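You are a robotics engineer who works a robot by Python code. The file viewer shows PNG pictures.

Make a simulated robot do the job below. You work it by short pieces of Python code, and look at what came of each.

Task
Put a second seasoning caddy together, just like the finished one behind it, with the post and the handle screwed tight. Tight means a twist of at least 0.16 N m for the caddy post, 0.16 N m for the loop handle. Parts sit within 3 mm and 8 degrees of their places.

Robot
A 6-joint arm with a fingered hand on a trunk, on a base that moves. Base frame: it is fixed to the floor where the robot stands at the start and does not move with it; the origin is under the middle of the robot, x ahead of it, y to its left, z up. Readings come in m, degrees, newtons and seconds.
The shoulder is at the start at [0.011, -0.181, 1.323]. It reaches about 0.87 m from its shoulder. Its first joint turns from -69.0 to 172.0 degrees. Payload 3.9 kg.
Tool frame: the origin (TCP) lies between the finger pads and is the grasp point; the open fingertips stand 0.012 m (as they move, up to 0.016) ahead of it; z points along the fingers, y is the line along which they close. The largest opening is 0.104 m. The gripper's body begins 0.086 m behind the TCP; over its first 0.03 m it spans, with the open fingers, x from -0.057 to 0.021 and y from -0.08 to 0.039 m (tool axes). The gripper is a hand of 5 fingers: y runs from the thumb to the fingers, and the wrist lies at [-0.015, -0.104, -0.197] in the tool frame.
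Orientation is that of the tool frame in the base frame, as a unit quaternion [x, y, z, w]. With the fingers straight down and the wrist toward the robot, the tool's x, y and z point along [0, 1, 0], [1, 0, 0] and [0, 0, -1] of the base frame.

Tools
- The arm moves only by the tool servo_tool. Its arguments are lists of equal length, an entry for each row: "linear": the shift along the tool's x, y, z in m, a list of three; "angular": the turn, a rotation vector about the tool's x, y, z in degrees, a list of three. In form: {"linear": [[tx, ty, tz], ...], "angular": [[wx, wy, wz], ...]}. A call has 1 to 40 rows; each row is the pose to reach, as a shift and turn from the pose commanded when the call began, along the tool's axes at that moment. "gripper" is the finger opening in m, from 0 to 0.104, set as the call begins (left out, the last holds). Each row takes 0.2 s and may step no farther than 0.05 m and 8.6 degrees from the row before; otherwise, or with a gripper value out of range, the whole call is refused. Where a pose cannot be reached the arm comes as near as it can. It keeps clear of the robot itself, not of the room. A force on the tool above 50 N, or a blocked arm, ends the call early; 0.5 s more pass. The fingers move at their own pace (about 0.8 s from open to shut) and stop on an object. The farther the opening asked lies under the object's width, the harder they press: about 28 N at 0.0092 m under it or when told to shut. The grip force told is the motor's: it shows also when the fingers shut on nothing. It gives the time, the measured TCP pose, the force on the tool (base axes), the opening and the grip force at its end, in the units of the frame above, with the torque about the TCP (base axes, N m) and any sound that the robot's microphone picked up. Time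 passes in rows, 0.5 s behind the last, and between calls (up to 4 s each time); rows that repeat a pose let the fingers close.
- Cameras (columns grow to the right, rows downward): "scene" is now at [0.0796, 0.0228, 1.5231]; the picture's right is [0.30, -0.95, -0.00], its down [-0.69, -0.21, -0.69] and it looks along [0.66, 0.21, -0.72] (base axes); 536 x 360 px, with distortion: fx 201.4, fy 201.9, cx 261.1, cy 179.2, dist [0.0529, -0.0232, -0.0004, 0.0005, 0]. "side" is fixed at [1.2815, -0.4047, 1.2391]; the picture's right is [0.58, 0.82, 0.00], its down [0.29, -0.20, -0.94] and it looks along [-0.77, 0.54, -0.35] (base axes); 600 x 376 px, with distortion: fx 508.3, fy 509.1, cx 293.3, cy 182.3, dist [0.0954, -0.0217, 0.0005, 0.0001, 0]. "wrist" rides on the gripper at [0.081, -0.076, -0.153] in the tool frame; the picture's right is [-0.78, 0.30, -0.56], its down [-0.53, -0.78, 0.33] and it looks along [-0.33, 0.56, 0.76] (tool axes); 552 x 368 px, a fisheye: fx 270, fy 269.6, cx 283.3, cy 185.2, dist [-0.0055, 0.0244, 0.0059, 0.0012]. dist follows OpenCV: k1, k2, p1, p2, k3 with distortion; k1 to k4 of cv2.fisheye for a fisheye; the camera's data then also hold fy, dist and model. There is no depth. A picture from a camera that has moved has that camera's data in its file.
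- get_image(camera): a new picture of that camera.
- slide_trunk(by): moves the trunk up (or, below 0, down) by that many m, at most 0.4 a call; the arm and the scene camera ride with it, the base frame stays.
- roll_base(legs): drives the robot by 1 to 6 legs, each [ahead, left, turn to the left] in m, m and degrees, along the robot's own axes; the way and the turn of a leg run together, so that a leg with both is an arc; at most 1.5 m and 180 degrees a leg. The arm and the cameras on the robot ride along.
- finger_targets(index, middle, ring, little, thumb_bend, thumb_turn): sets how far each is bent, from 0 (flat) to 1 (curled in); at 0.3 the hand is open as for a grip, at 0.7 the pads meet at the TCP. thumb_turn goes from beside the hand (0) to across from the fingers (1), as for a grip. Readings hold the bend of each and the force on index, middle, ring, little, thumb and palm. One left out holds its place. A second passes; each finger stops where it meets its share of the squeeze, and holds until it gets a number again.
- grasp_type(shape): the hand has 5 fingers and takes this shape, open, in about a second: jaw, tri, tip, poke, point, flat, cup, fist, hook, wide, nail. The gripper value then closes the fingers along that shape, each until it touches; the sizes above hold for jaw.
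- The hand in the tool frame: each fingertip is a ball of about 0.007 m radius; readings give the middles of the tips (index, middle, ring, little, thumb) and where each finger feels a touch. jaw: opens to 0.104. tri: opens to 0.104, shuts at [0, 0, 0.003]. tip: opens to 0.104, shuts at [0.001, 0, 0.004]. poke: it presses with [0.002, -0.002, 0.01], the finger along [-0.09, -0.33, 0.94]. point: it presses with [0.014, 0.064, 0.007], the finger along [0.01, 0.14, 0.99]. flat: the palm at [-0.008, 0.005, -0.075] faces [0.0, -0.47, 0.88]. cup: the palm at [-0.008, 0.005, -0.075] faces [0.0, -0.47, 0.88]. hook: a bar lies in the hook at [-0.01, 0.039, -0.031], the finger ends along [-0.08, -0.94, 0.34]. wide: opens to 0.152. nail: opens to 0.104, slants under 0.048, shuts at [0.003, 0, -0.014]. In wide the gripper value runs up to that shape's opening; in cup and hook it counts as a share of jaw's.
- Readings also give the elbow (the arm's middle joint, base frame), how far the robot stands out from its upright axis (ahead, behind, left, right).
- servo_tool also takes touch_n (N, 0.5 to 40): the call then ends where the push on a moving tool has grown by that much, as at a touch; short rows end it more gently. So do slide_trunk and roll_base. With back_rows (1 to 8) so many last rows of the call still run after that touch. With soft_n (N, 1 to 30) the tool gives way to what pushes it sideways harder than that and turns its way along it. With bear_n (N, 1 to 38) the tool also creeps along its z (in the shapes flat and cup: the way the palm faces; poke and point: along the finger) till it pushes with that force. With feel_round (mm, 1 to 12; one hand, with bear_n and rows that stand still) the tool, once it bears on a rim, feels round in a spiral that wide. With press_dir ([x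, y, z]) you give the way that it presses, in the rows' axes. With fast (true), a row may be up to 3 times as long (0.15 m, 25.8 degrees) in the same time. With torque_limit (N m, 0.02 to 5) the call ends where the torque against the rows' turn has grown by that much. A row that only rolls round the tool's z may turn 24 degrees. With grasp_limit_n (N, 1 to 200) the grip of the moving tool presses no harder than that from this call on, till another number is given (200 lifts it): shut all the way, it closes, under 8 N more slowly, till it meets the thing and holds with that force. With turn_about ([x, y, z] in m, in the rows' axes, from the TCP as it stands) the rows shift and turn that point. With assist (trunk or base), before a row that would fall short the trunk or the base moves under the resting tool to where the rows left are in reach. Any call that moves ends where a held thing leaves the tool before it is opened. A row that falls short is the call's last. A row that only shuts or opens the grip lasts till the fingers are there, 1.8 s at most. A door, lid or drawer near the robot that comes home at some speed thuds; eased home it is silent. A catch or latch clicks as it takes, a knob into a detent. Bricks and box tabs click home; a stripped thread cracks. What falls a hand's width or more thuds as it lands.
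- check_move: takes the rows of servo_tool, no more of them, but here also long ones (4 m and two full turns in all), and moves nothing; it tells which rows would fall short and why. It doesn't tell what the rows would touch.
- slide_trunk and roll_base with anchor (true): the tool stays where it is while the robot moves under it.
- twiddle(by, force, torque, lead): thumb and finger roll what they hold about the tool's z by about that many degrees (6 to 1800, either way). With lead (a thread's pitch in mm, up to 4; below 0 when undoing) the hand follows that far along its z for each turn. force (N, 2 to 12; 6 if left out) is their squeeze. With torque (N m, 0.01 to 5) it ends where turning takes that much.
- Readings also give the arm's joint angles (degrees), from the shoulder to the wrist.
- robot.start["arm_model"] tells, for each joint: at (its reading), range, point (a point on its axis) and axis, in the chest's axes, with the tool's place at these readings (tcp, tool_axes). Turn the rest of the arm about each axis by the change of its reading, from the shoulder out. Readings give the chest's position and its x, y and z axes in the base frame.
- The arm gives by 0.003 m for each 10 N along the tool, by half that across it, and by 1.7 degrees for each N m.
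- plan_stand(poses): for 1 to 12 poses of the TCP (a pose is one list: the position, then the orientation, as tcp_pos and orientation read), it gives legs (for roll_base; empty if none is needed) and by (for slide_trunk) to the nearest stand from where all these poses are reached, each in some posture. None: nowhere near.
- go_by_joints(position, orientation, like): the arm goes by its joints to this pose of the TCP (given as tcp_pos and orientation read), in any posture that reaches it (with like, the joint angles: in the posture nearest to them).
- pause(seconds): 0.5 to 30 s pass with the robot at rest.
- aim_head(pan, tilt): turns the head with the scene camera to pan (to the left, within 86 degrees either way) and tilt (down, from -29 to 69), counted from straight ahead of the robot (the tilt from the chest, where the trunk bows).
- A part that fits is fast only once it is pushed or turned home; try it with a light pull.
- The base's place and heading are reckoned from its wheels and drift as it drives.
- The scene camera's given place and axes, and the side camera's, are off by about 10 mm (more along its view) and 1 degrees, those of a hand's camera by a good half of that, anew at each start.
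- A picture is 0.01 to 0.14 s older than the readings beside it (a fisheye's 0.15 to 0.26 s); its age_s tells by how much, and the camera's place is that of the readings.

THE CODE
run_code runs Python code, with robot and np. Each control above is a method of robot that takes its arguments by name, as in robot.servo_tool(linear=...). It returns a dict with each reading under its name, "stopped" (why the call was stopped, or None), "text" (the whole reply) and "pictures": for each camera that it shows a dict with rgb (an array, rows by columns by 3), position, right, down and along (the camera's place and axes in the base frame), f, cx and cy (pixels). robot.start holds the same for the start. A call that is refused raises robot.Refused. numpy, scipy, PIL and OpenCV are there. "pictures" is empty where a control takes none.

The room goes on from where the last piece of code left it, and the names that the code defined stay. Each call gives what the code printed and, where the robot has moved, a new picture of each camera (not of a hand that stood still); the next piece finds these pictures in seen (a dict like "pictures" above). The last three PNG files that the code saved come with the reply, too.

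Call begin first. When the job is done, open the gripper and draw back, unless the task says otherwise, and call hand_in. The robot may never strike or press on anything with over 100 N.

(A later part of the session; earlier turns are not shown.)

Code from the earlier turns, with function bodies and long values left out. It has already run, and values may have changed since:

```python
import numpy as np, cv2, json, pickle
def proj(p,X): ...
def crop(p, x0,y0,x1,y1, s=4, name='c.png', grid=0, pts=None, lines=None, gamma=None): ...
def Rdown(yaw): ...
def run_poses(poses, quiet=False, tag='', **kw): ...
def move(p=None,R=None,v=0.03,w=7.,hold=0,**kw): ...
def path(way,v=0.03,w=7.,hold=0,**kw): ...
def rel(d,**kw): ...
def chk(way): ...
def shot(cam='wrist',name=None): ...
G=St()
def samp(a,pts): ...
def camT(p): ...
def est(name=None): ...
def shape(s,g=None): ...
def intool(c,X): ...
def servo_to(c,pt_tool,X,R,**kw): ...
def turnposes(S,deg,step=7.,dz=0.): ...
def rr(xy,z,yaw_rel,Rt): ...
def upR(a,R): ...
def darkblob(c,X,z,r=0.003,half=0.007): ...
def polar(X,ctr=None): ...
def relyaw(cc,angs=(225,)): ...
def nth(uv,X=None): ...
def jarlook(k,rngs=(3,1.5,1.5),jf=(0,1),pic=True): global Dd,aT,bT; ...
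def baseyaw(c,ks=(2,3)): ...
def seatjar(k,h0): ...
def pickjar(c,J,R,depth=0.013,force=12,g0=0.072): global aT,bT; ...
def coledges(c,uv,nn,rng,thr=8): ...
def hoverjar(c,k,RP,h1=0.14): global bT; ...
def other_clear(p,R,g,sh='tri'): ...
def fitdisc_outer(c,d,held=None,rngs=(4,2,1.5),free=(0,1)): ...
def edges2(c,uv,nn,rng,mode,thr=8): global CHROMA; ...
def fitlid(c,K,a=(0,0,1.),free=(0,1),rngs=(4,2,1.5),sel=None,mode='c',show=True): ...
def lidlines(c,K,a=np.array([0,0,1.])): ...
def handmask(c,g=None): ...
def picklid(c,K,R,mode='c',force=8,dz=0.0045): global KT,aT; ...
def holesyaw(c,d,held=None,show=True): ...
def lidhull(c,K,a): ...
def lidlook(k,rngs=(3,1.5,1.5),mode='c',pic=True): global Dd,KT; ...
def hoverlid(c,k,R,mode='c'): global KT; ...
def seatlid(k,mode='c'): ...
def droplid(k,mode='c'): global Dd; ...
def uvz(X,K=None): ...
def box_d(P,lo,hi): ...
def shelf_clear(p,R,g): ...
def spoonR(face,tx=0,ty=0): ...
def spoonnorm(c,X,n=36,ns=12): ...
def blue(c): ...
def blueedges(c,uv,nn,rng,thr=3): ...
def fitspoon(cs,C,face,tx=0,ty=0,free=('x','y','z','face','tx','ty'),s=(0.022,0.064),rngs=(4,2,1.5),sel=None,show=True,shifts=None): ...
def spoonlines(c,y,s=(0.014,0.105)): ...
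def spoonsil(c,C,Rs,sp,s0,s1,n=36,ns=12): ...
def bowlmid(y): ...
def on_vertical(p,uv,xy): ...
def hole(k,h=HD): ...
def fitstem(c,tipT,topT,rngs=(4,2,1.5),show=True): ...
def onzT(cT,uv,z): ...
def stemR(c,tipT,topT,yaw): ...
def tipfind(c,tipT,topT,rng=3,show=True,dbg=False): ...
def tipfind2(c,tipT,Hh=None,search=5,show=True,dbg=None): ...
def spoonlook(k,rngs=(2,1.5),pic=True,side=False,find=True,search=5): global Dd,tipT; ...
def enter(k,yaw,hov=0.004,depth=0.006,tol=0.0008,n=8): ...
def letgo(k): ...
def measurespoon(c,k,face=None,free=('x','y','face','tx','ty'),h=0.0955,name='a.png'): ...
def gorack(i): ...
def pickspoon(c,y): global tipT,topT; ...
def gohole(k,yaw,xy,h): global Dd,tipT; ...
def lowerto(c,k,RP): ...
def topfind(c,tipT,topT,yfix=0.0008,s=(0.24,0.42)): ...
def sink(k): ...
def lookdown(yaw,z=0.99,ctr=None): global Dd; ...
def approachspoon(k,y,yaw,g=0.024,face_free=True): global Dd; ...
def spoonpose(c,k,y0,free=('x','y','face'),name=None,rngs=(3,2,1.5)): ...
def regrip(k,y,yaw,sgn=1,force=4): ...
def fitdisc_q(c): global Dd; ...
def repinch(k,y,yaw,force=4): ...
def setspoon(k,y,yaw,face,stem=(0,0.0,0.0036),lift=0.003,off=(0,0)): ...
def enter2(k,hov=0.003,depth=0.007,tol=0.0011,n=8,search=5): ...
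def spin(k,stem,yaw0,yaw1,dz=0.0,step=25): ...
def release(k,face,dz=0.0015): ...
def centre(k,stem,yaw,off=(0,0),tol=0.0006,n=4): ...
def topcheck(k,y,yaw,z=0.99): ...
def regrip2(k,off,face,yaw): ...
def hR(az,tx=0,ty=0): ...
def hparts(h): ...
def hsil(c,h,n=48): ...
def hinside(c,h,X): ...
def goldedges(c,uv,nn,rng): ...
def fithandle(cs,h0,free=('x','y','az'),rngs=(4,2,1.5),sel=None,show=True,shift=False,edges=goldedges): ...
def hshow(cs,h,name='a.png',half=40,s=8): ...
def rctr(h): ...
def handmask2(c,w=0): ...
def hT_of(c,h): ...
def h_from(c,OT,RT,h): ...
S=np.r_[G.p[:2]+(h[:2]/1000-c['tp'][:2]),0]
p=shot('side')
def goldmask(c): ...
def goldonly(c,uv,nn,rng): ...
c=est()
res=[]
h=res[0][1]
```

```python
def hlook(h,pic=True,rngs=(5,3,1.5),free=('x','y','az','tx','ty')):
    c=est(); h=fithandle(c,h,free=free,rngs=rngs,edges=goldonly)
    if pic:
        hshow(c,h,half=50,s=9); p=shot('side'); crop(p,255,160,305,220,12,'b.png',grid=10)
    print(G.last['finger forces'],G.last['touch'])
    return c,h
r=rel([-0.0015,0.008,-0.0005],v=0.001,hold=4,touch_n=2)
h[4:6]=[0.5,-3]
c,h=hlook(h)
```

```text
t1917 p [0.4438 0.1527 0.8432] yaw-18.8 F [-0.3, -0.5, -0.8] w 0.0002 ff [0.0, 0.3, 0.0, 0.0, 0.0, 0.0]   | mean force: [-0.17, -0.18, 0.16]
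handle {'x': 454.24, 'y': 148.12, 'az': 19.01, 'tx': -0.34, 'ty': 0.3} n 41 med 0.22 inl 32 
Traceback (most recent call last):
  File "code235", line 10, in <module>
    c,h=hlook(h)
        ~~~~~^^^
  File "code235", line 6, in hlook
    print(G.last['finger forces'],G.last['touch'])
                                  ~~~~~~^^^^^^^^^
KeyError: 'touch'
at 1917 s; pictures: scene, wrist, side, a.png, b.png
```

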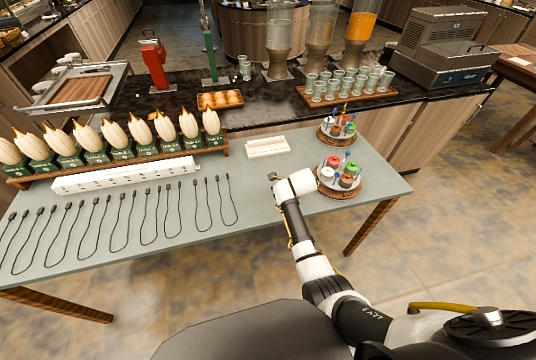

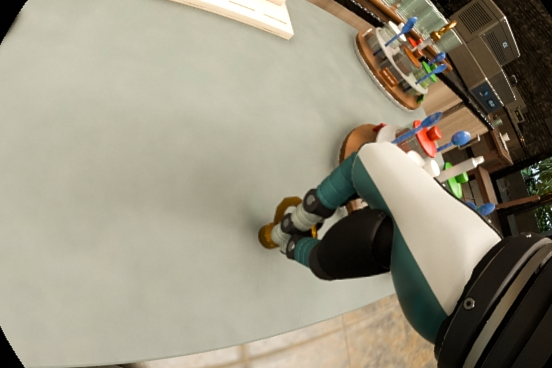

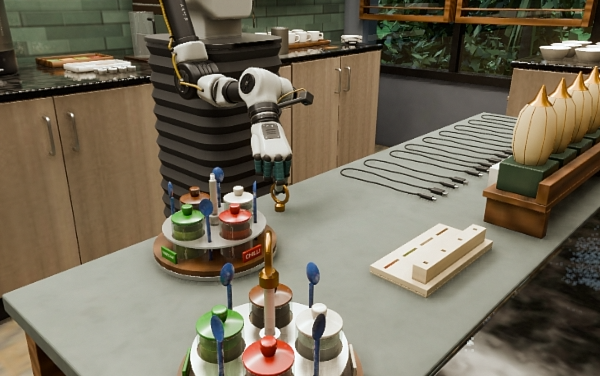

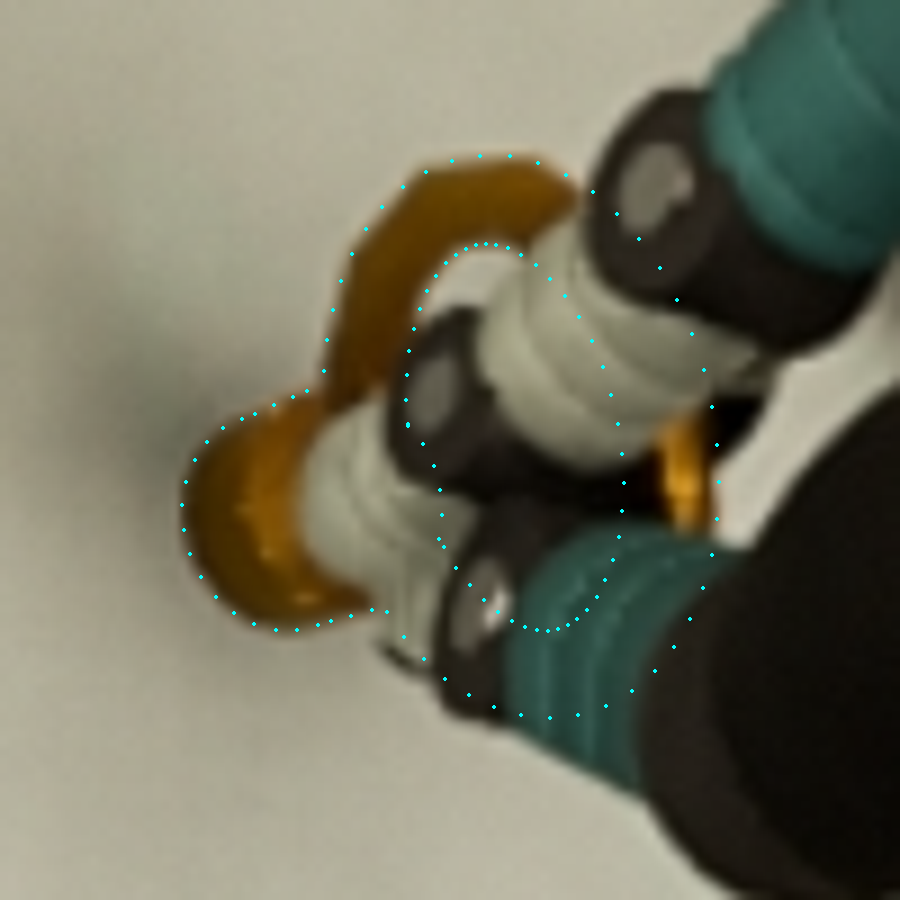

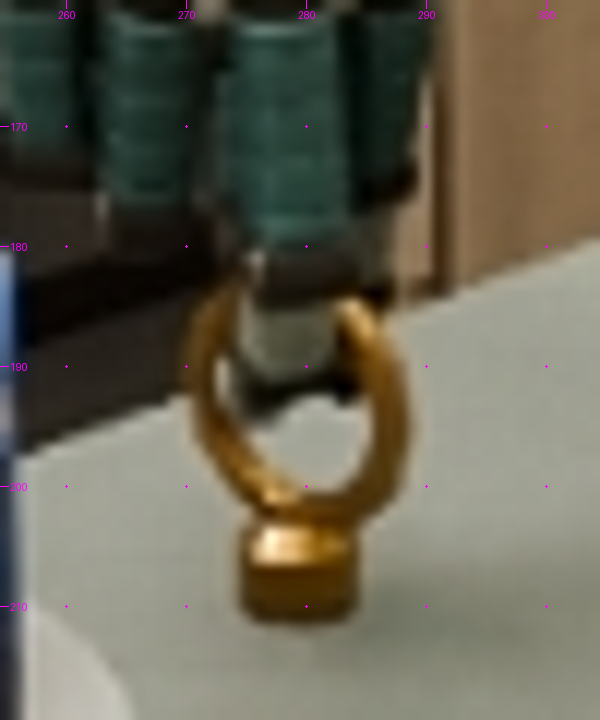

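```python
def hlook(h,pic=True,rngs=(5,3,1.5),free=('x','y','az','tx','ty')):
    c=est(); h=fithandle(c,h,free=free,rngs=rngs,edges=goldonly)
    if pic:
        hshow(c,h,half=50,s=9); p=shot('side'); crop(p,255,160,305,220,12,'b.png',grid=10)
    print(G.last['finger forces'],G.last.get('touch'))
    return c,h
for m_ in (0.64,0.56,0.46):
    r=robot.finger_targets(middle=m_,thumb_bend=max(m_,0.5)); G.last=r; print({k:v for k,v in r.items() if 'finger' in k or 'bend' in k or k=='touch'})
c,h=hlook(h)
```

```text
{'bend': [0.73, 0.64, 1.0, 1.0, 0.65, 1.0], 'finger forces': [0.1, 0.0, 0.0, 0.1, 0.0, 0.0], 'fingertips': [[0.0046, -0.0097, -0.0004], [-0.0109, 0.0153, 0.004], [-0.0249, -0.0055, -0.0653], [-0.037, -0.0063, -0.0697], [-0.0035, -0.017, 0.0027]]}
{'bend': [0.74, 0.56, 1.0, 1.0, 0.58, 1.0], 'finger forces': [0.0, 0.0, 0.1, 0.0, 0.0, 0.1], 'fingertips': [[0.005, -0.0094, -0.0004], [-0.0109, 0.0247, 0.0043], [-0.0249, -0.0055, -0.0653], [-0.037, -0.0063, -0.0697], [-0.002, -0.0271, 0.0024]]}
{'bend': [0.74, 0.46, 1.0, 1.0, 0.58, 1.0], 'finger forces': [0.1, 0.0, 0.1, 0.0, 0.0, 0.1], 'fingertips': [[0.005, -0.0094, -0.0004], [-0.0109, 0.0379, 0.0038], [-0.0249, -0.0055, -0.0653], [-0.037, -0.0063, -0.0697], [-0.0038, -0.0341, 0.0028]]}
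handle {'x': 454.65, 'y': 148.05, 'az': 19.19, 'tx': 0.08, 'ty': 0.08} n 64 med 0.25 inl 53 
[0.1, 0.0, 0.1, 0.0, 0.0, 0.1] None
at 1920 s; pictures: scene, wrist, side, a.png, b.png
```

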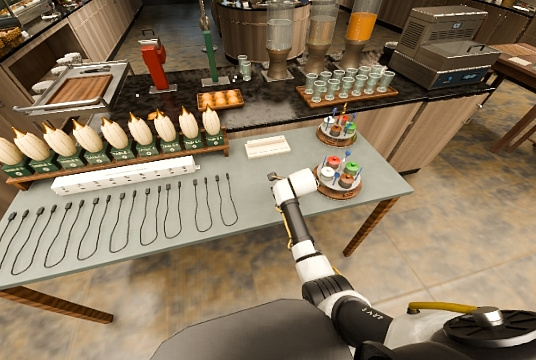

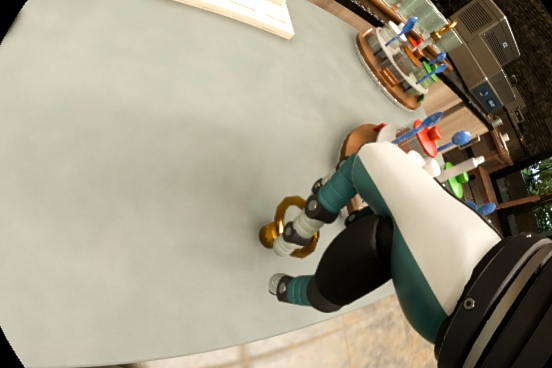

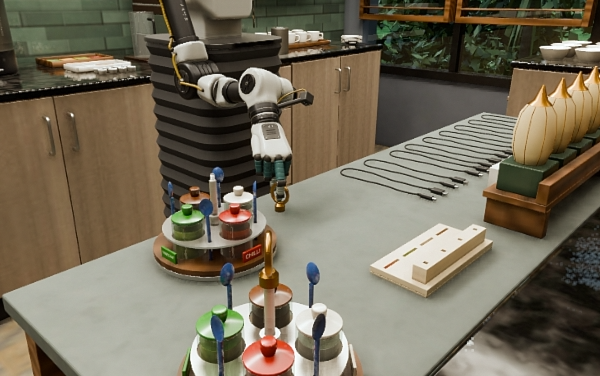

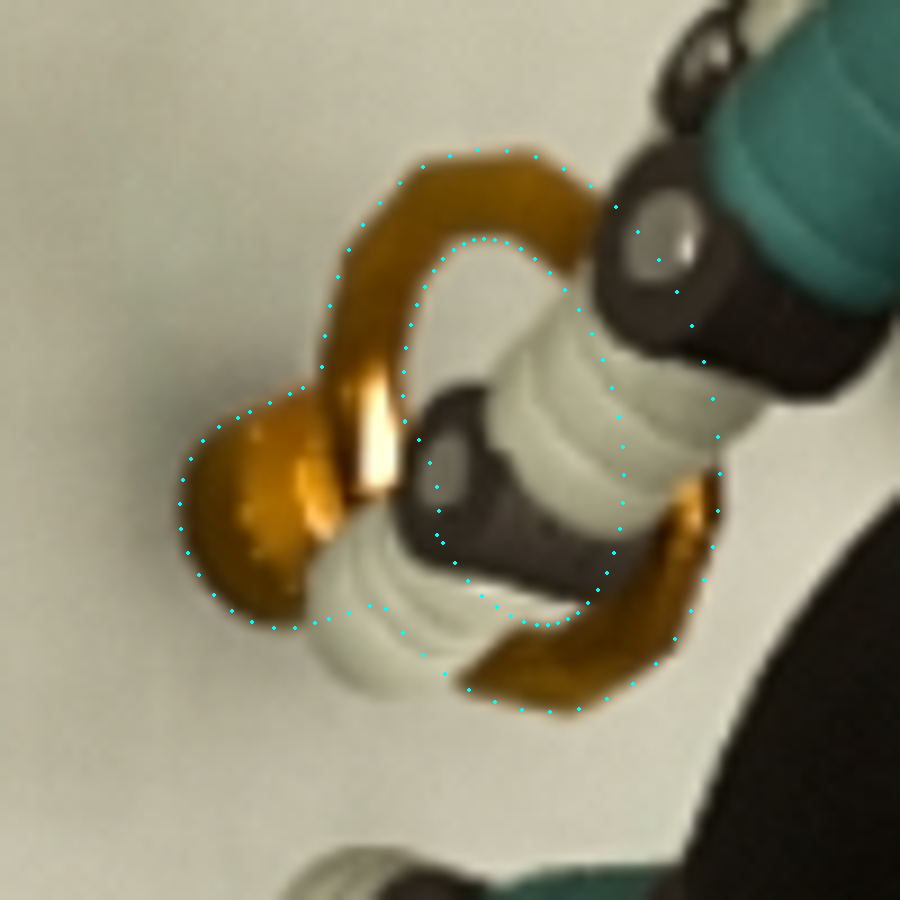

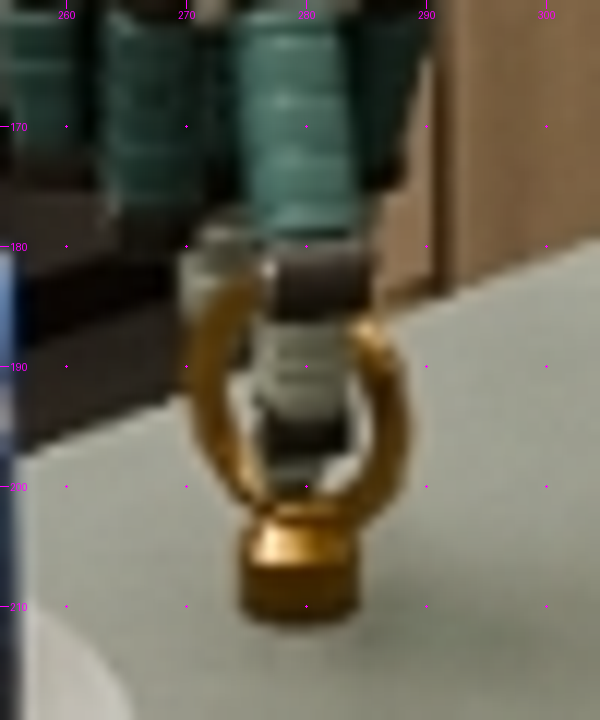

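```python
r=rel([0,0.001,0.012],v=0.002,touch_n=1.5,hold=1)
r=rel([0,0,0.045],v=0.005,touch_n=1.5,hold=3)
c,h=hlook(h)
```

```text
t1922 p [0.4445 0.1553 0.8534] yaw-18.8 F [0.2, 0.3, -0.6] w 0.0112 ff [0.1, 0.0, 0.0, 0.0, 0.0, 0.0]  
 t1924 p [0.4451 0.155  0.9001] yaw-18.8 F [-0.2, -0.1, 0.4] w 0.0112 ff [0.0, 0.1, 0.0, 0.0, 0.1, 0.0]   | mean force: [-0.33, 0.5, -0.03]
handle {'x': 455.07, 'y': 148.68, 'az': 18.98, 'tx': -0.02, 'ty': -0.23} n 103 med 0.17 inl 92 
[0.0, 0.1, 0.0, 0.0, 0.1, 0.0] None
at 1925 s; pictures: scene, wrist, side, a.png, b.png
```

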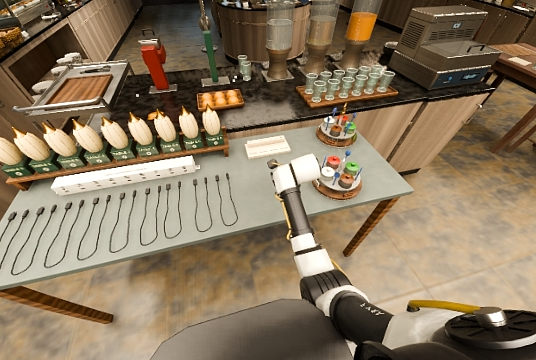

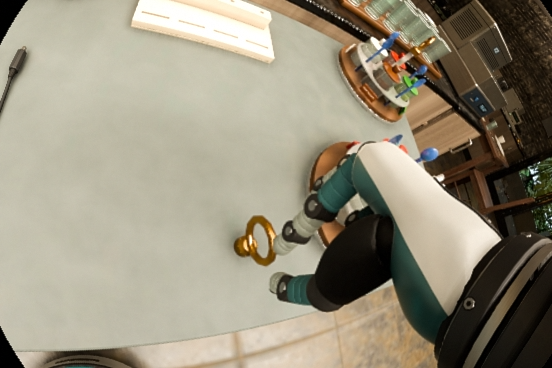

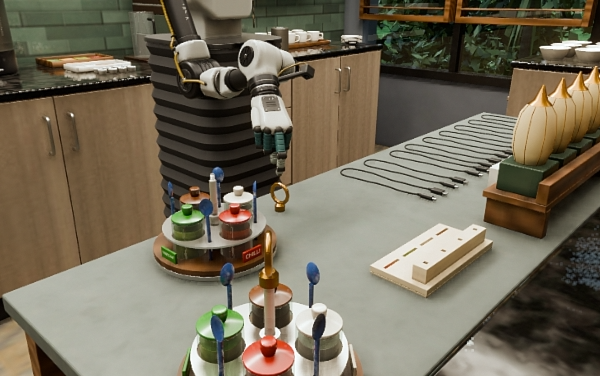

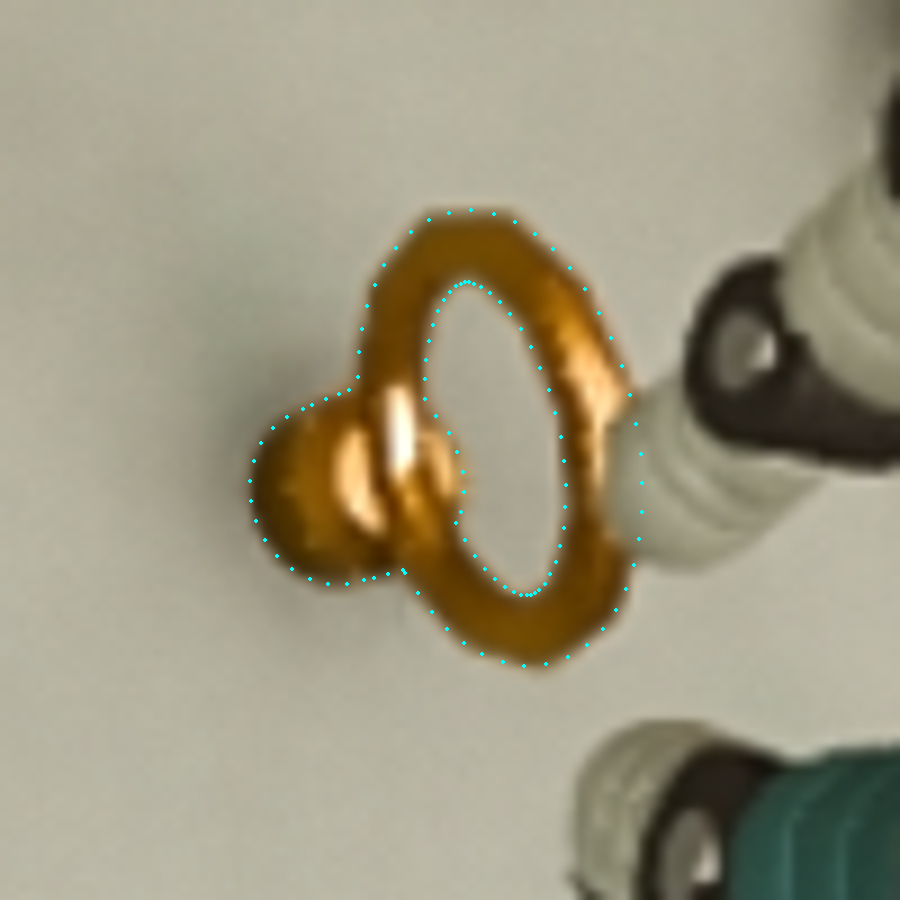

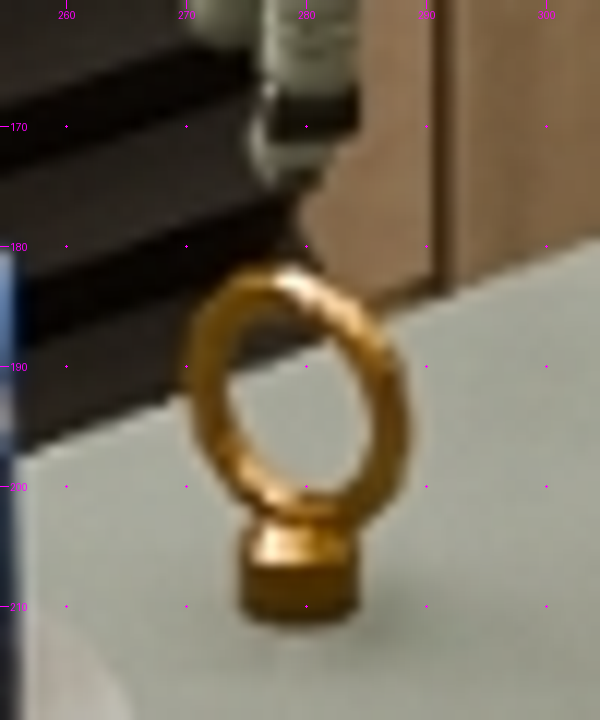

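```python
rel([0,0,0.02],v=0.01,quiet=True)
shape('jaw',0.036); r=move(hold=4); print(r['fingertips'])
yawH=h[3]-90; RH=Rdown(yawH); ptB=np.array([-0.002,0.0008,0.0125])   # hub's bottom centre in the tool
way=[(np.r_[h[:2]/1000,0.92],Rdown(-45)),(np.r_[h[:2]/1000,0.92],RH)]
print(chk(way+[(np.r_[h[:2]/1000,0.813],RH)]), other_clear(np.r_[h[:2]/1000,0.813],RH,0.036))
path(way,v=0.012,w=6,hold=3,quiet=True)
c=est(); h[4:6]=0; h=fithandle(c,h,free=('x','y','az'),rngs=(5,3,1.5),edges=goldonly)
servo_to(c,ptB,h[:3]/1000+[0,0,0.066],RH,v=0.008,hold=4)
c,h=hlook(h,free=('x','y','az'),rngs=(3,1.5))
```

```text
t1929 p [0.4432 0.1554 0.92  ] yaw-18.8 F [0.4, 0.3, -0.3] w 0.0361 ff [0.1, 0.0, 0.0, 0.0, 0.0, 0.0]   | mean force: [-0.14, 0.09, -0.23]
[[0.0065, 0.0252, 0.0035], [-0.0111, 0.0247, 0.0033], [-0.0275, 0.0247, -0.0002], [-0.043, 0.0282, -0.0119], [0.0001, -0.0258, 0.0026]]
(np.float64(0.0), np.float64(18.0), array([ 33.,  -4.,   0.,  46., -41., -78.,  93.])) {'mbase': 343, 'mbody': 361, 'mhandle': 423, 'base': 43}
handle {'x': 455.4, 'y': 148.24, 'az': 19.15} n 64 med 0.14 inl 57 
handle {'x': 455.69, 'y': 147.72, 'az': 18.93} n 72 med 0.28 inl 63 
[0.1, 0.0, 0.1, 0.0, 0.1, 0.0] None
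at 1934 s; pictures: scene, wrist, side, a.png, b.png
```

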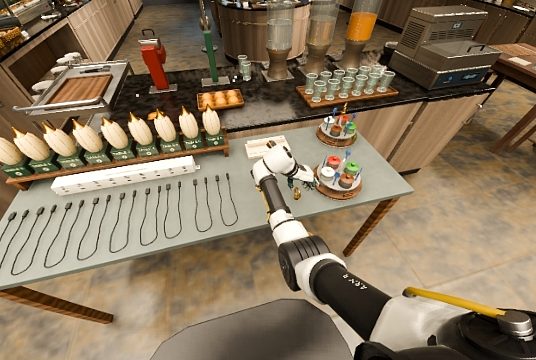

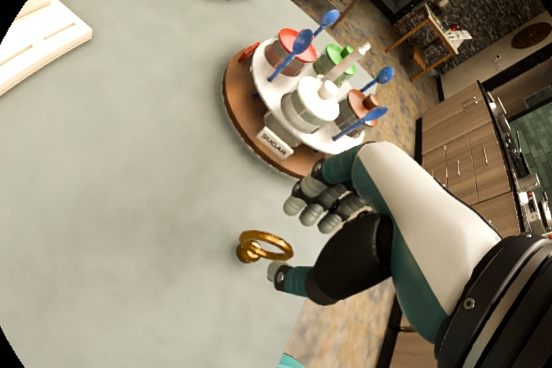

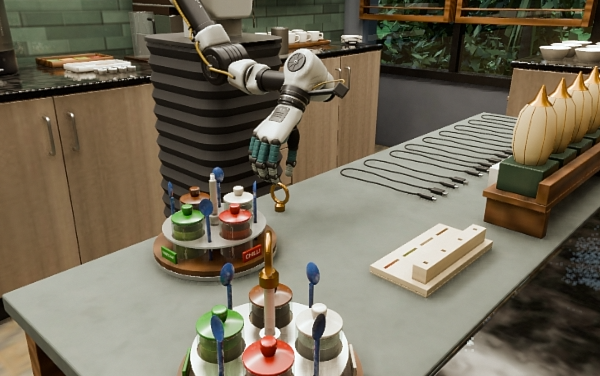

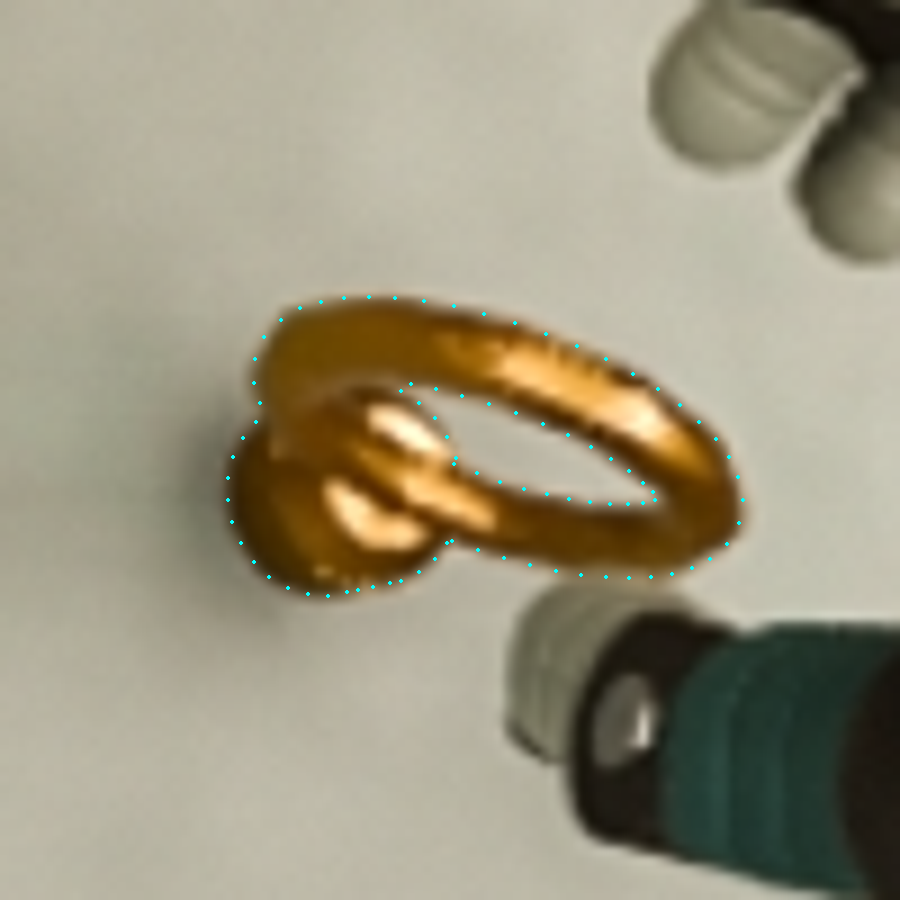

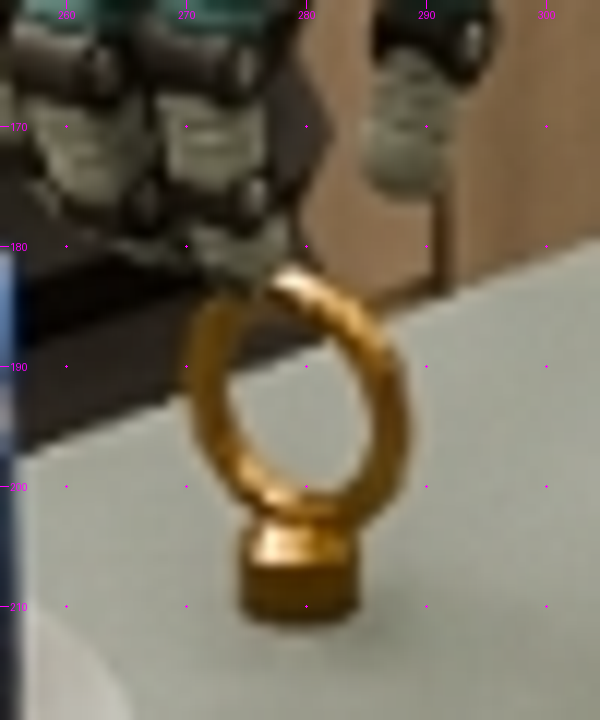

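```python
ptB=np.array([-0.002,0.0008,0.0118])
servo_to(c,ptB,h[:3]/1000+[0,0,0.062],RH,v=0.004,hold=1)
r=rel([0,0,-0.045],v=0.004,touch_n=1.5,hold=1); assert r['stopped'] is None; move(hold=4,quiet=True)
c,h=hlook(h,free=('x','y','az'),rngs=(3,1.5),pic=False); e=intool(c,h[:3]/1000)-ptB; print('offset',(e*1000).round(1))
d=G.R@e; rel([d[0],d[1],0],hold=1,quiet=True)
r=rel([0,0,d[2]],v=0.002,touch_n=1.5,hold=1); move(hold=4,quiet=True)
c,h=hlook(h,free=('x','y','az'),rngs=(3,1.5)); e=intool(c,h[:3]/1000)-ptB; print('offset',(e*1000).round(1))
```

```text
t1938 p [0.4582 0.1493 0.8309] yaw-71.2 F [0.1, 0.0, -0.2] w 0.0361 ff [0.1, 0.0, 0.1, 0.0, 0.0, 0.0]  
handle {'x': 455.18, 'y': 148.27, 'az': 19.01} n 59 med 0.13 inl 55 
[0.0, 0.0, 0.0, 0.0, 0.0, 0.0] None
offset [-0.4 -1.  18.1]
!! err 0.0017 0.3
 t1943 p [0.457  0.1499 0.8119] yaw-71.2 F [-0.6, 0.4, 0.7] w 0.0362 ff [0.0, 0.1, 0.0, 0.1, 0.2, 0.1] STOP:stopped in row 11: the force on the tool changed by as much  
handle {'x': 454.09, 'y': 148.13, 'az': 18.94} n 25 med 0.17 inl 18 
[0.0, 0.0, 0.0, 0.0, 0.0, 0.0] None
offset [-1.   0.5 -0.3]
at 1944 s; pictures: scene, wrist, side, a.png, b.png
```

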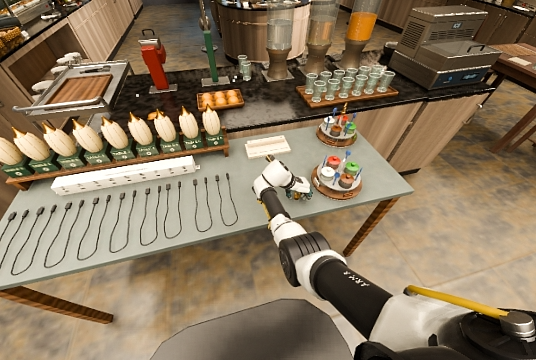

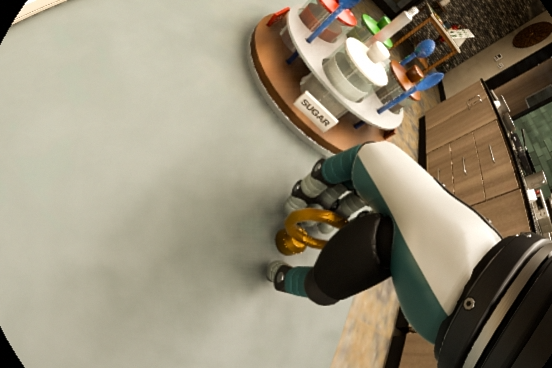

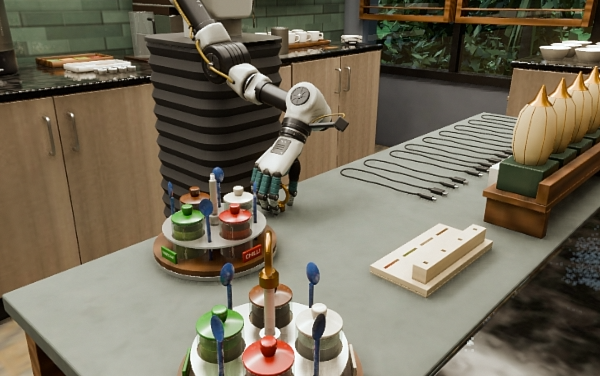

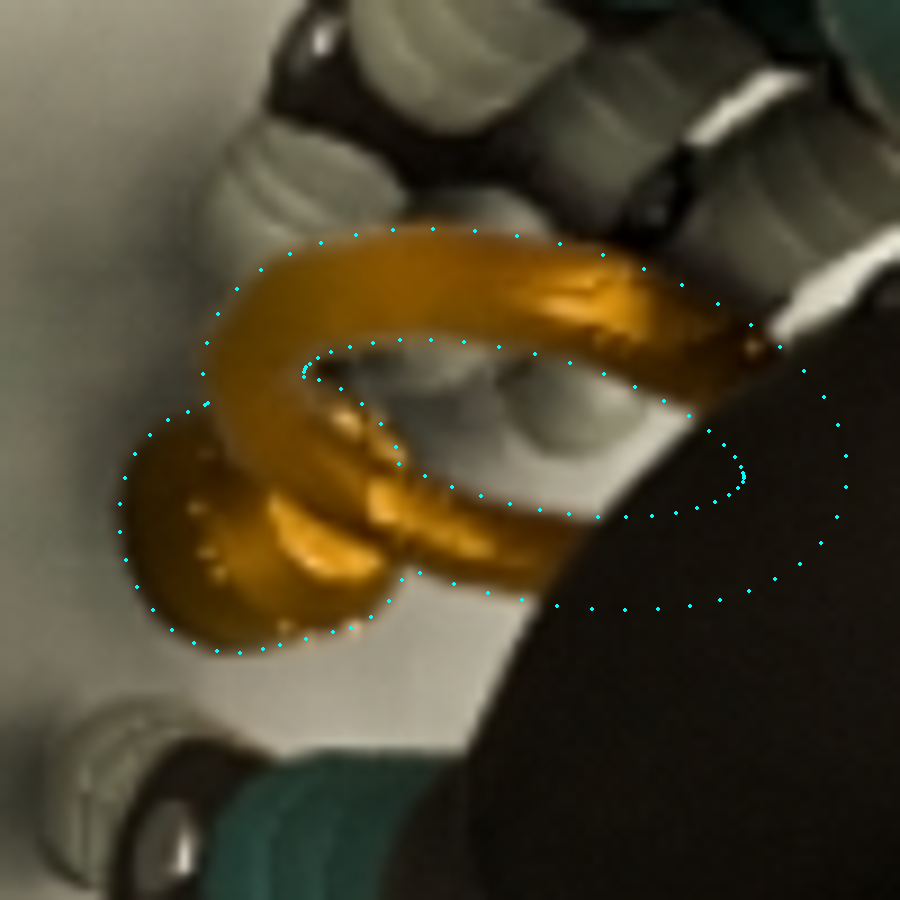

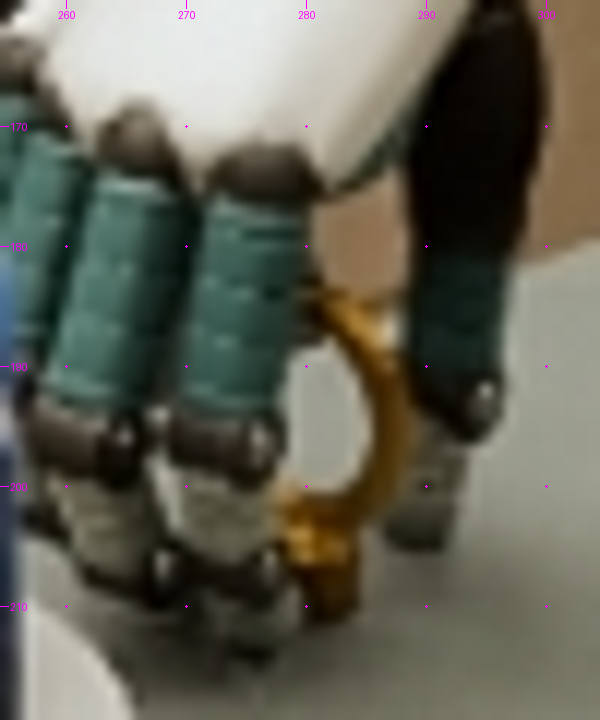

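```python
rel(G.R@np.array([-0.0007,0.0003,-0.001]),hold=3,quiet=True)
move(gripper=0.027,hold=4,grasp_limit_n=4,quiet=True)
r=move(gripper=0.010,hold=10,grasp_limit_n=4); print(r['fingertips'],r.get('touch'))
c=est(); h=fithandle(c,h,free=('x','y','az','tx','ty'),rngs=(3,2,1.5),sel=lambda uv,X:~((uv[:,0]>303)&(uv[:,1]>215+(340-uv[:,0])*1.0)))
hshow(c,h,half=50,s=9); print((intool(c,h[:3]/1000)*1000).round(1))
```

```text
t1950 p [0.4569 0.1499 0.8133] yaw-71.2 F [1.4, 0.2, 0.3] w 0.0145 ff [1.2, 1.7, 0.0, 0.0, 2.9, 0.1]   | mean force: [0.19, -0.09, 0.01]
[[0.0057, 0.0143, 0.0041], [-0.0114, 0.0138, 0.0038], [-0.027, 0.0079, -0.0002], [-0.0433, 0.0108, -0.0122], [-0.0004, -0.0161, 0.0028]] [[0.0039, 0.0091, 0.0038], [-0.0086, 0.0097, 0.0022], None, None, [-0.001, -0.0095, 0.0018]]
handle {'x': 454.87, 'y': 149.28, 'az': 18.4, 'tx': 0.64, 'ty': -1.13} n 53 med 0.33 inl 32 
[-1.7 -0.2 12.3]
at 1950 s; pictures: scene, wrist, side, a.png
```

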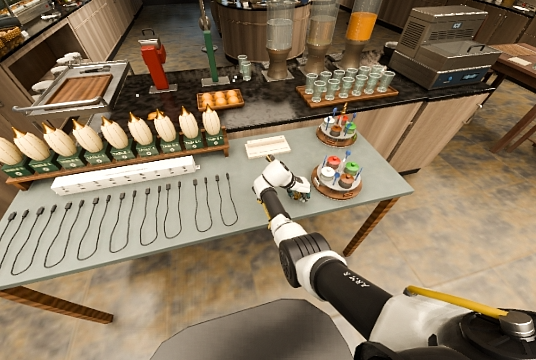

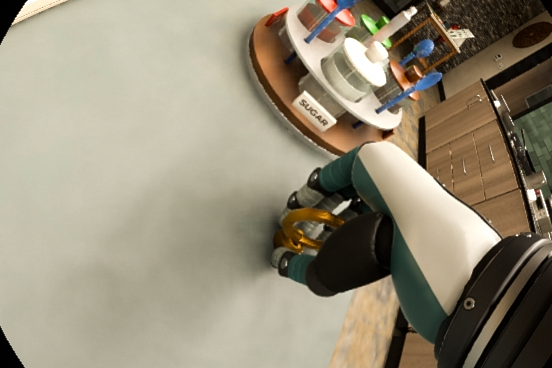

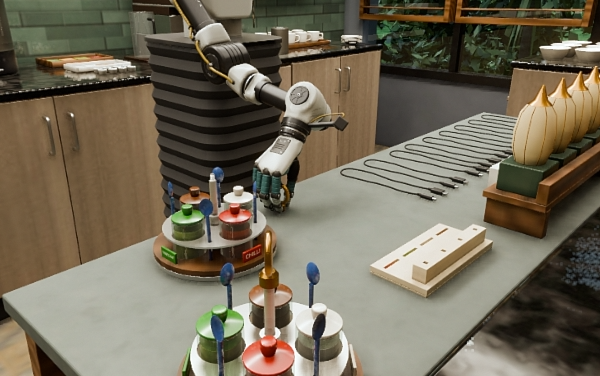

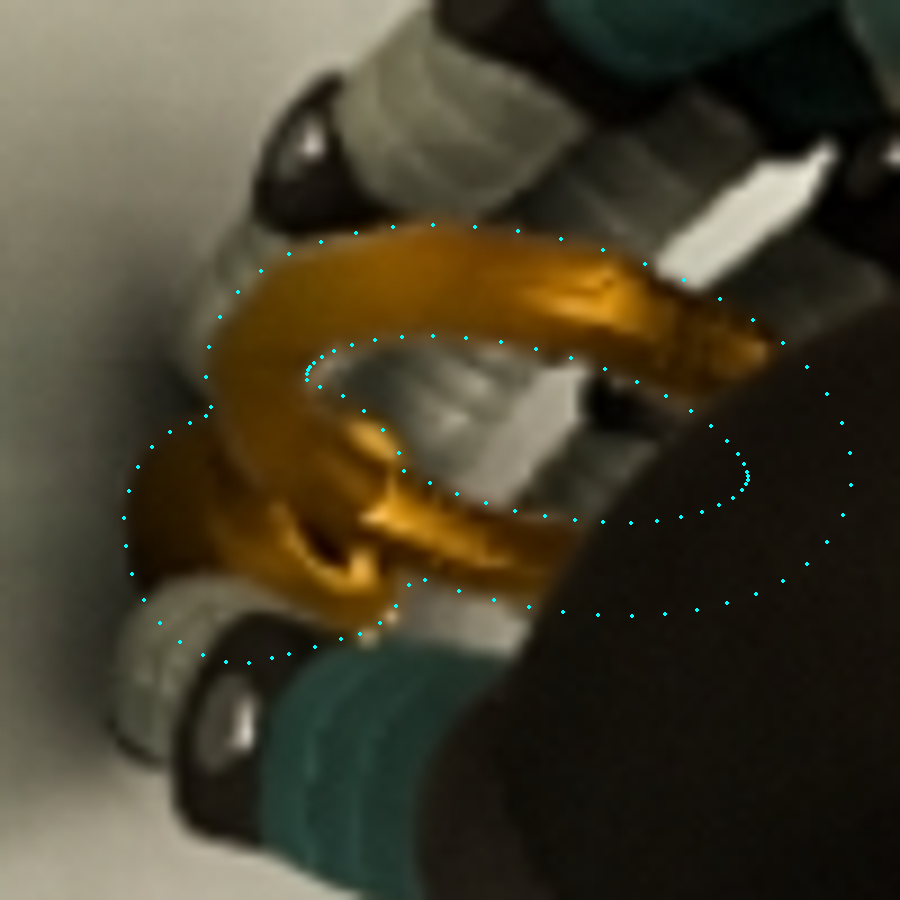

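```python
r=move(gripper=0.006,hold=8,grasp_limit_n=12); print(r['fingertips'],r.get('touch'))
assert min(r['finger forces'][0],r['finger forces'][1])>1
OT,RT=hT_of(est(),h)
r=rel([0,0,0.012],v=0.002,touch_n=4,hold=4)
def huesil(c,uv,nn,rng):
    im=c['rgb'].astype(float); g=(im[...,0]-im[...,2])/(im.sum(2)+25); g3=np.dstack([g]*3)
    s=np.arange(-rng,rng+0.01,0.2); P=uv[:,None]+s[None,:,None]*nn[:,None]
    f=lambda A,o:samp(A,(P+o*nn[:,None]).reshape(-1,2)).reshape(len(uv),len(s),3)
    d=np.linalg.norm(f(im,0.6)-f(im,-0.6),axis=2); gi=f(g3,-1.3)[...,0]; go=f(g3,1.6)[...,0]; d=d*((gi>0.25)&(go<0.2))
    i=d.argmax(1); return s[i],(d.max(1)>10)&(i>0)&(i<len(s)-1)
def offthumb(uv,X=None):
    ft=np.array(G.last['fingertips']); t=proj(camT(c),ft[4]); q=uv-t; d=np.array([0.97,0.25]); s=np.clip(q@d,0,200)
    return (np.linalg.norm(q-s[:,None]*d,axis=1)>12+0.14*s)&~((uv[:,0]>303)&(uv[:,1]>213+(340-uv[:,0])*1.0))
def inhand(c,free=('x','y','az','tx','ty'),pic=True,rngs=(3,2,1.5)):
    global OT,RT,h
    h=fithandle(c,h_from(c,OT,RT,h),free=free,rngs=rngs,sel=offthumb,edges=huesil); OT,RT=hT_of(c,h)
    print('  hub in tool',(OT*1000).round(1),'axis tilt in tool deg',np.degrees(RT[:2,2]).round(1))
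    if pic: hshow(c,h,half=50,s=9)
c=est(); inhand(c); print(G.last['fingertips'],G.last.get('touch'))
p=shot('side'); crop(p,255,155,305,215,12,'b.png',grid=10)
```

```text
t1952 p [0.4569 0.1499 0.8132] yaw-71.2 F [0.7, 0.8, 0.0] w 0.0137 ff [3.2, 4.0, 0.0, 0.0, 6.9, 0.0]   | mean force: [0.05, 0.14, -0.02]
[[0.0061, 0.0131, 0.004], [-0.0114, 0.0138, 0.0038], [-0.027, 0.0079, -0.0002], [-0.0433, 0.0108, -0.0122], [0.0003, -0.0155, 0.0034]] [[0.0037, 0.0092, 0.0027], [-0.0092, 0.0097, 0.003], None, None, [-0.0014, -0.0091, 0.002]]
 t1954 p [0.4568 0.1492 0.8259] yaw-71.2 F [0.1, -0.3, -1.2] w 0.0146 ff [5.7, 5.7, 0.0, 0.1, 9.9, 0.0]   | mean force: [0.29, 0.1, -0.83]
handle {'x': 454.89, 'y': 148.21, 'az': 16.5, 'tx': -0.59, 'ty': -2.27} n 49 med 0.33 inl 34 
  hub in tool [-1.8  0.2 12.2] axis tilt in tool deg [-1.6  2.2]
[[0.0059, 0.0117, 0.0033], [-0.0114, 0.0138, 0.0038], [-0.027, 0.0079, -0.0002], [-0.0433, 0.0108, -0.0122], [0.0011, -0.014, 0.0016]] [[0.0039, 0.0081, 0.0027], [-0.0093, 0.0097, 0.0036], None, None, [-0.0016, -0.0095, 0.0022]]
at 1954 s; pictures: scene, wrist, side, a.png, b.png
```

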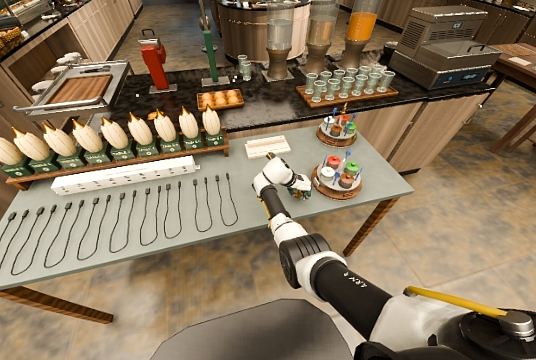

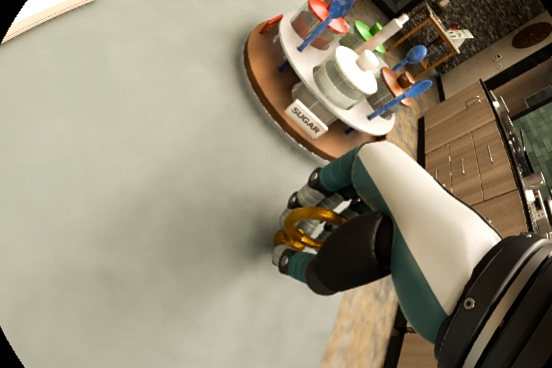

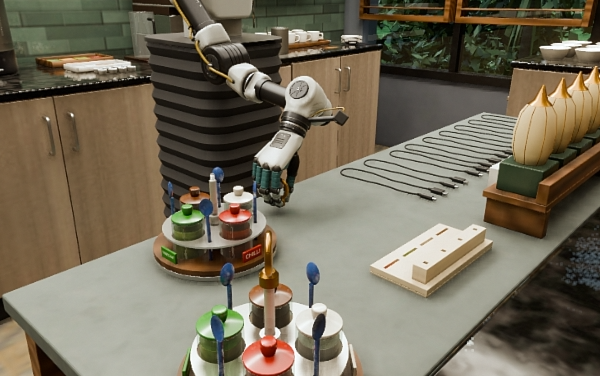

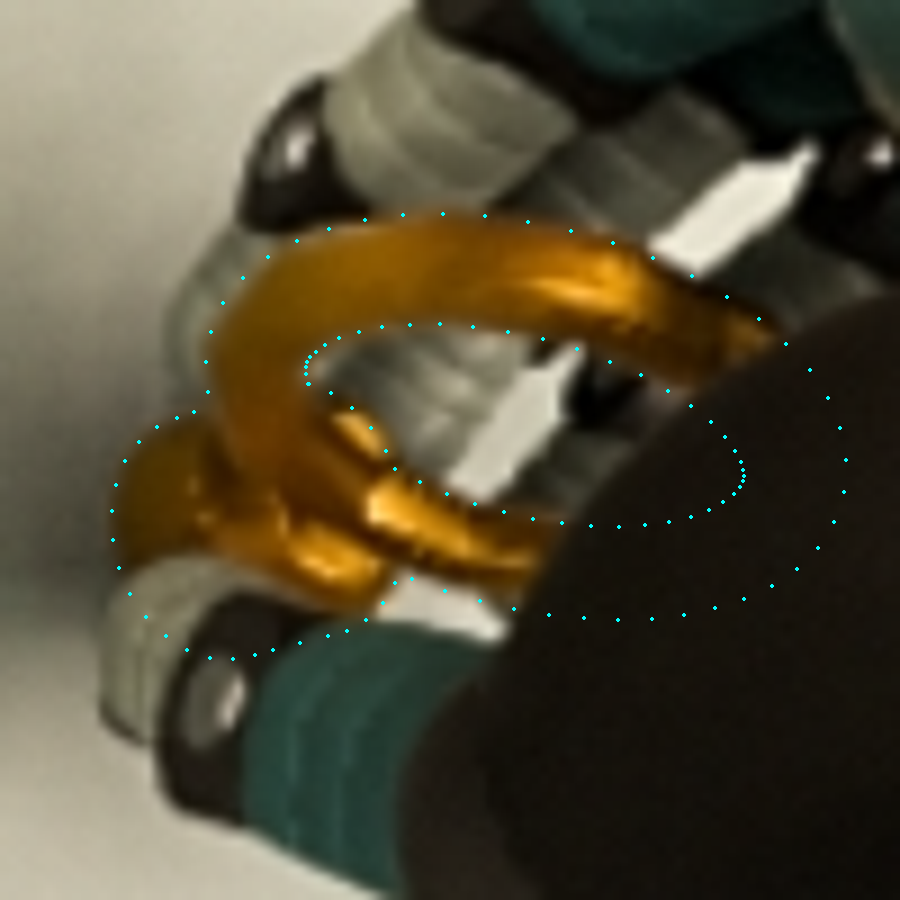

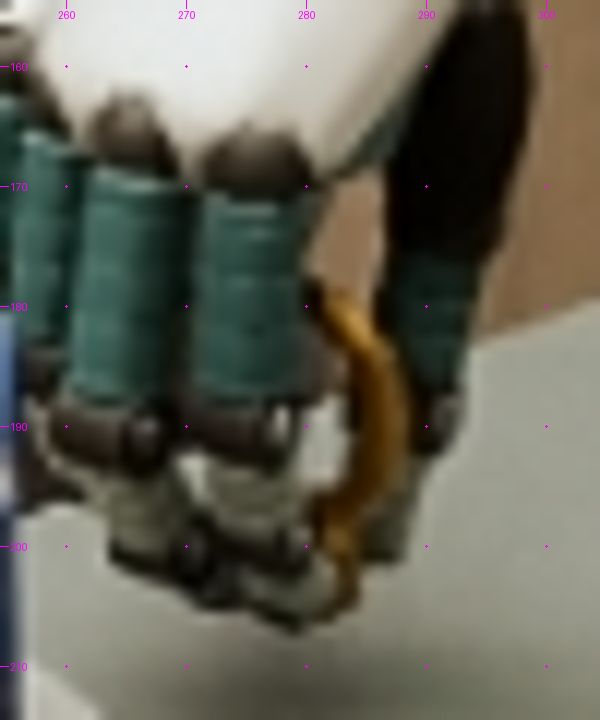

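```python
r=rel([0,0,0.06],v=0.006,hold=0,quiet=True)
r=path([(np.r_[G.p[:2],1.0],Rdown(-71)),(np.r_[G.p[:2],1.0],Rdown(10))],v=0.012,w=4,hold=3)
c=est(); inhand(c)
for xy in [(0.50,-0.33),(0.54,-0.33),(0.54,-0.37),(0.50,-0.40),(0.56,-0.28)]:
    for z in (0.955,0.997):
        out=[]
        for yr in (-110,-100,-90,70,80,90):
            q,e,m=rr(xy,z,yr,np.eye(3)); out.append((yr,round(float(e),1),round(float(m))))
        print(xy,z,out)
```

```text
t1963 p [0.4582 0.149  0.9998] yaw10.1 F [-0.4, 0.4, -0.9] w 0.0133 ff [4.6, 6.7, 0.0, 0.1, 10.3, 0.1]   | mean force: [0.31, 0.71, -1.02]
handle {'x': 458.29, 'y': 147.98, 'az': 101.01, 'tx': 2.85, 'ty': -2.04} n 48 med 0.23 inl 36 
  hub in tool [-1.7  0.2 12.2] axis tilt in tool deg [-2.   2.5]
(0.5, -0.33) 0.955 [(-110, 0.0, 2), (-100, 0.0, 6), (-90, 0.0, 10), (70, 0.1, 16), (80, 0.0, 9), (90, 0.0, 3)]
(0.5, -0.33) 0.997 [(-110, 15.5, 0), (-100, 0.0, 1), (-90, 0.0, 5), (70, 0.0, 12), (80, 0.0, 6), (90, 2.3, 0)]
(0.54, -0.33) 0.955 [(-110, 0.0, 7), (-100, 0.0, 10), (-90, 0.1, 14), (70, 0.0, 15), (80, 0.0, 10), (90, 0.0, 6)]
(0.54, -0.33) 0.997 [(-110, 0.0, 2), (-100, 0.0, 5), (-90, 0.0, 9), (70, 0.1, 11), (80, 0.0, 6), (90, 0.1, 1)]
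(0.54, -0.37) 0.955 [(-110, 0.0, 9), (-100, 0.0, 12), (-90, 0.0, 16), (70, 0.0, 16), (80, 0.0, 11), (90, 0.0, 9)]
(0.54, -0.37) 0.997 [(-110, 0.0, 4), (-100, 0.0, 7), (-90, 0.0, 11), (70, 0.0, 11), (80, 0.1, 6), (90, 0.0, 3)]
(0.5, -0.4) 0.955 [(-110, 0.0, 5), (-100, 0.0, 9), (-90, 0.0, 12), (70, 0.0, 15), (80, 0.0, 9), (90, 0.0, 4)]
(0.5, -0.4) 0.997 [(-110, 0.5, 0), (-100, 0.1, 4), (-90, 0.0, 7), (70, 0.0, 12), (80, 0.0, 5), (90, 3.4, 0)]
(0.56, -0.28) 0.955 [(-110, 0.0, 8), (-100, 0.0, 11), (-90, 0.0, 15), (70, 0.0, 16), (80, 0.0, 12), (90, 0.1, 8)]
(0.56, -0.28) 0.997 [(-110, 0.0, 2), (-100, 0.0, 6), (-90, 0.0, 10), (70, 0.0, 11), (80, 0.0, 7), (90, 0.0, 3)]
at 1963 s; pictures: scene, wrist, side, a.png
```

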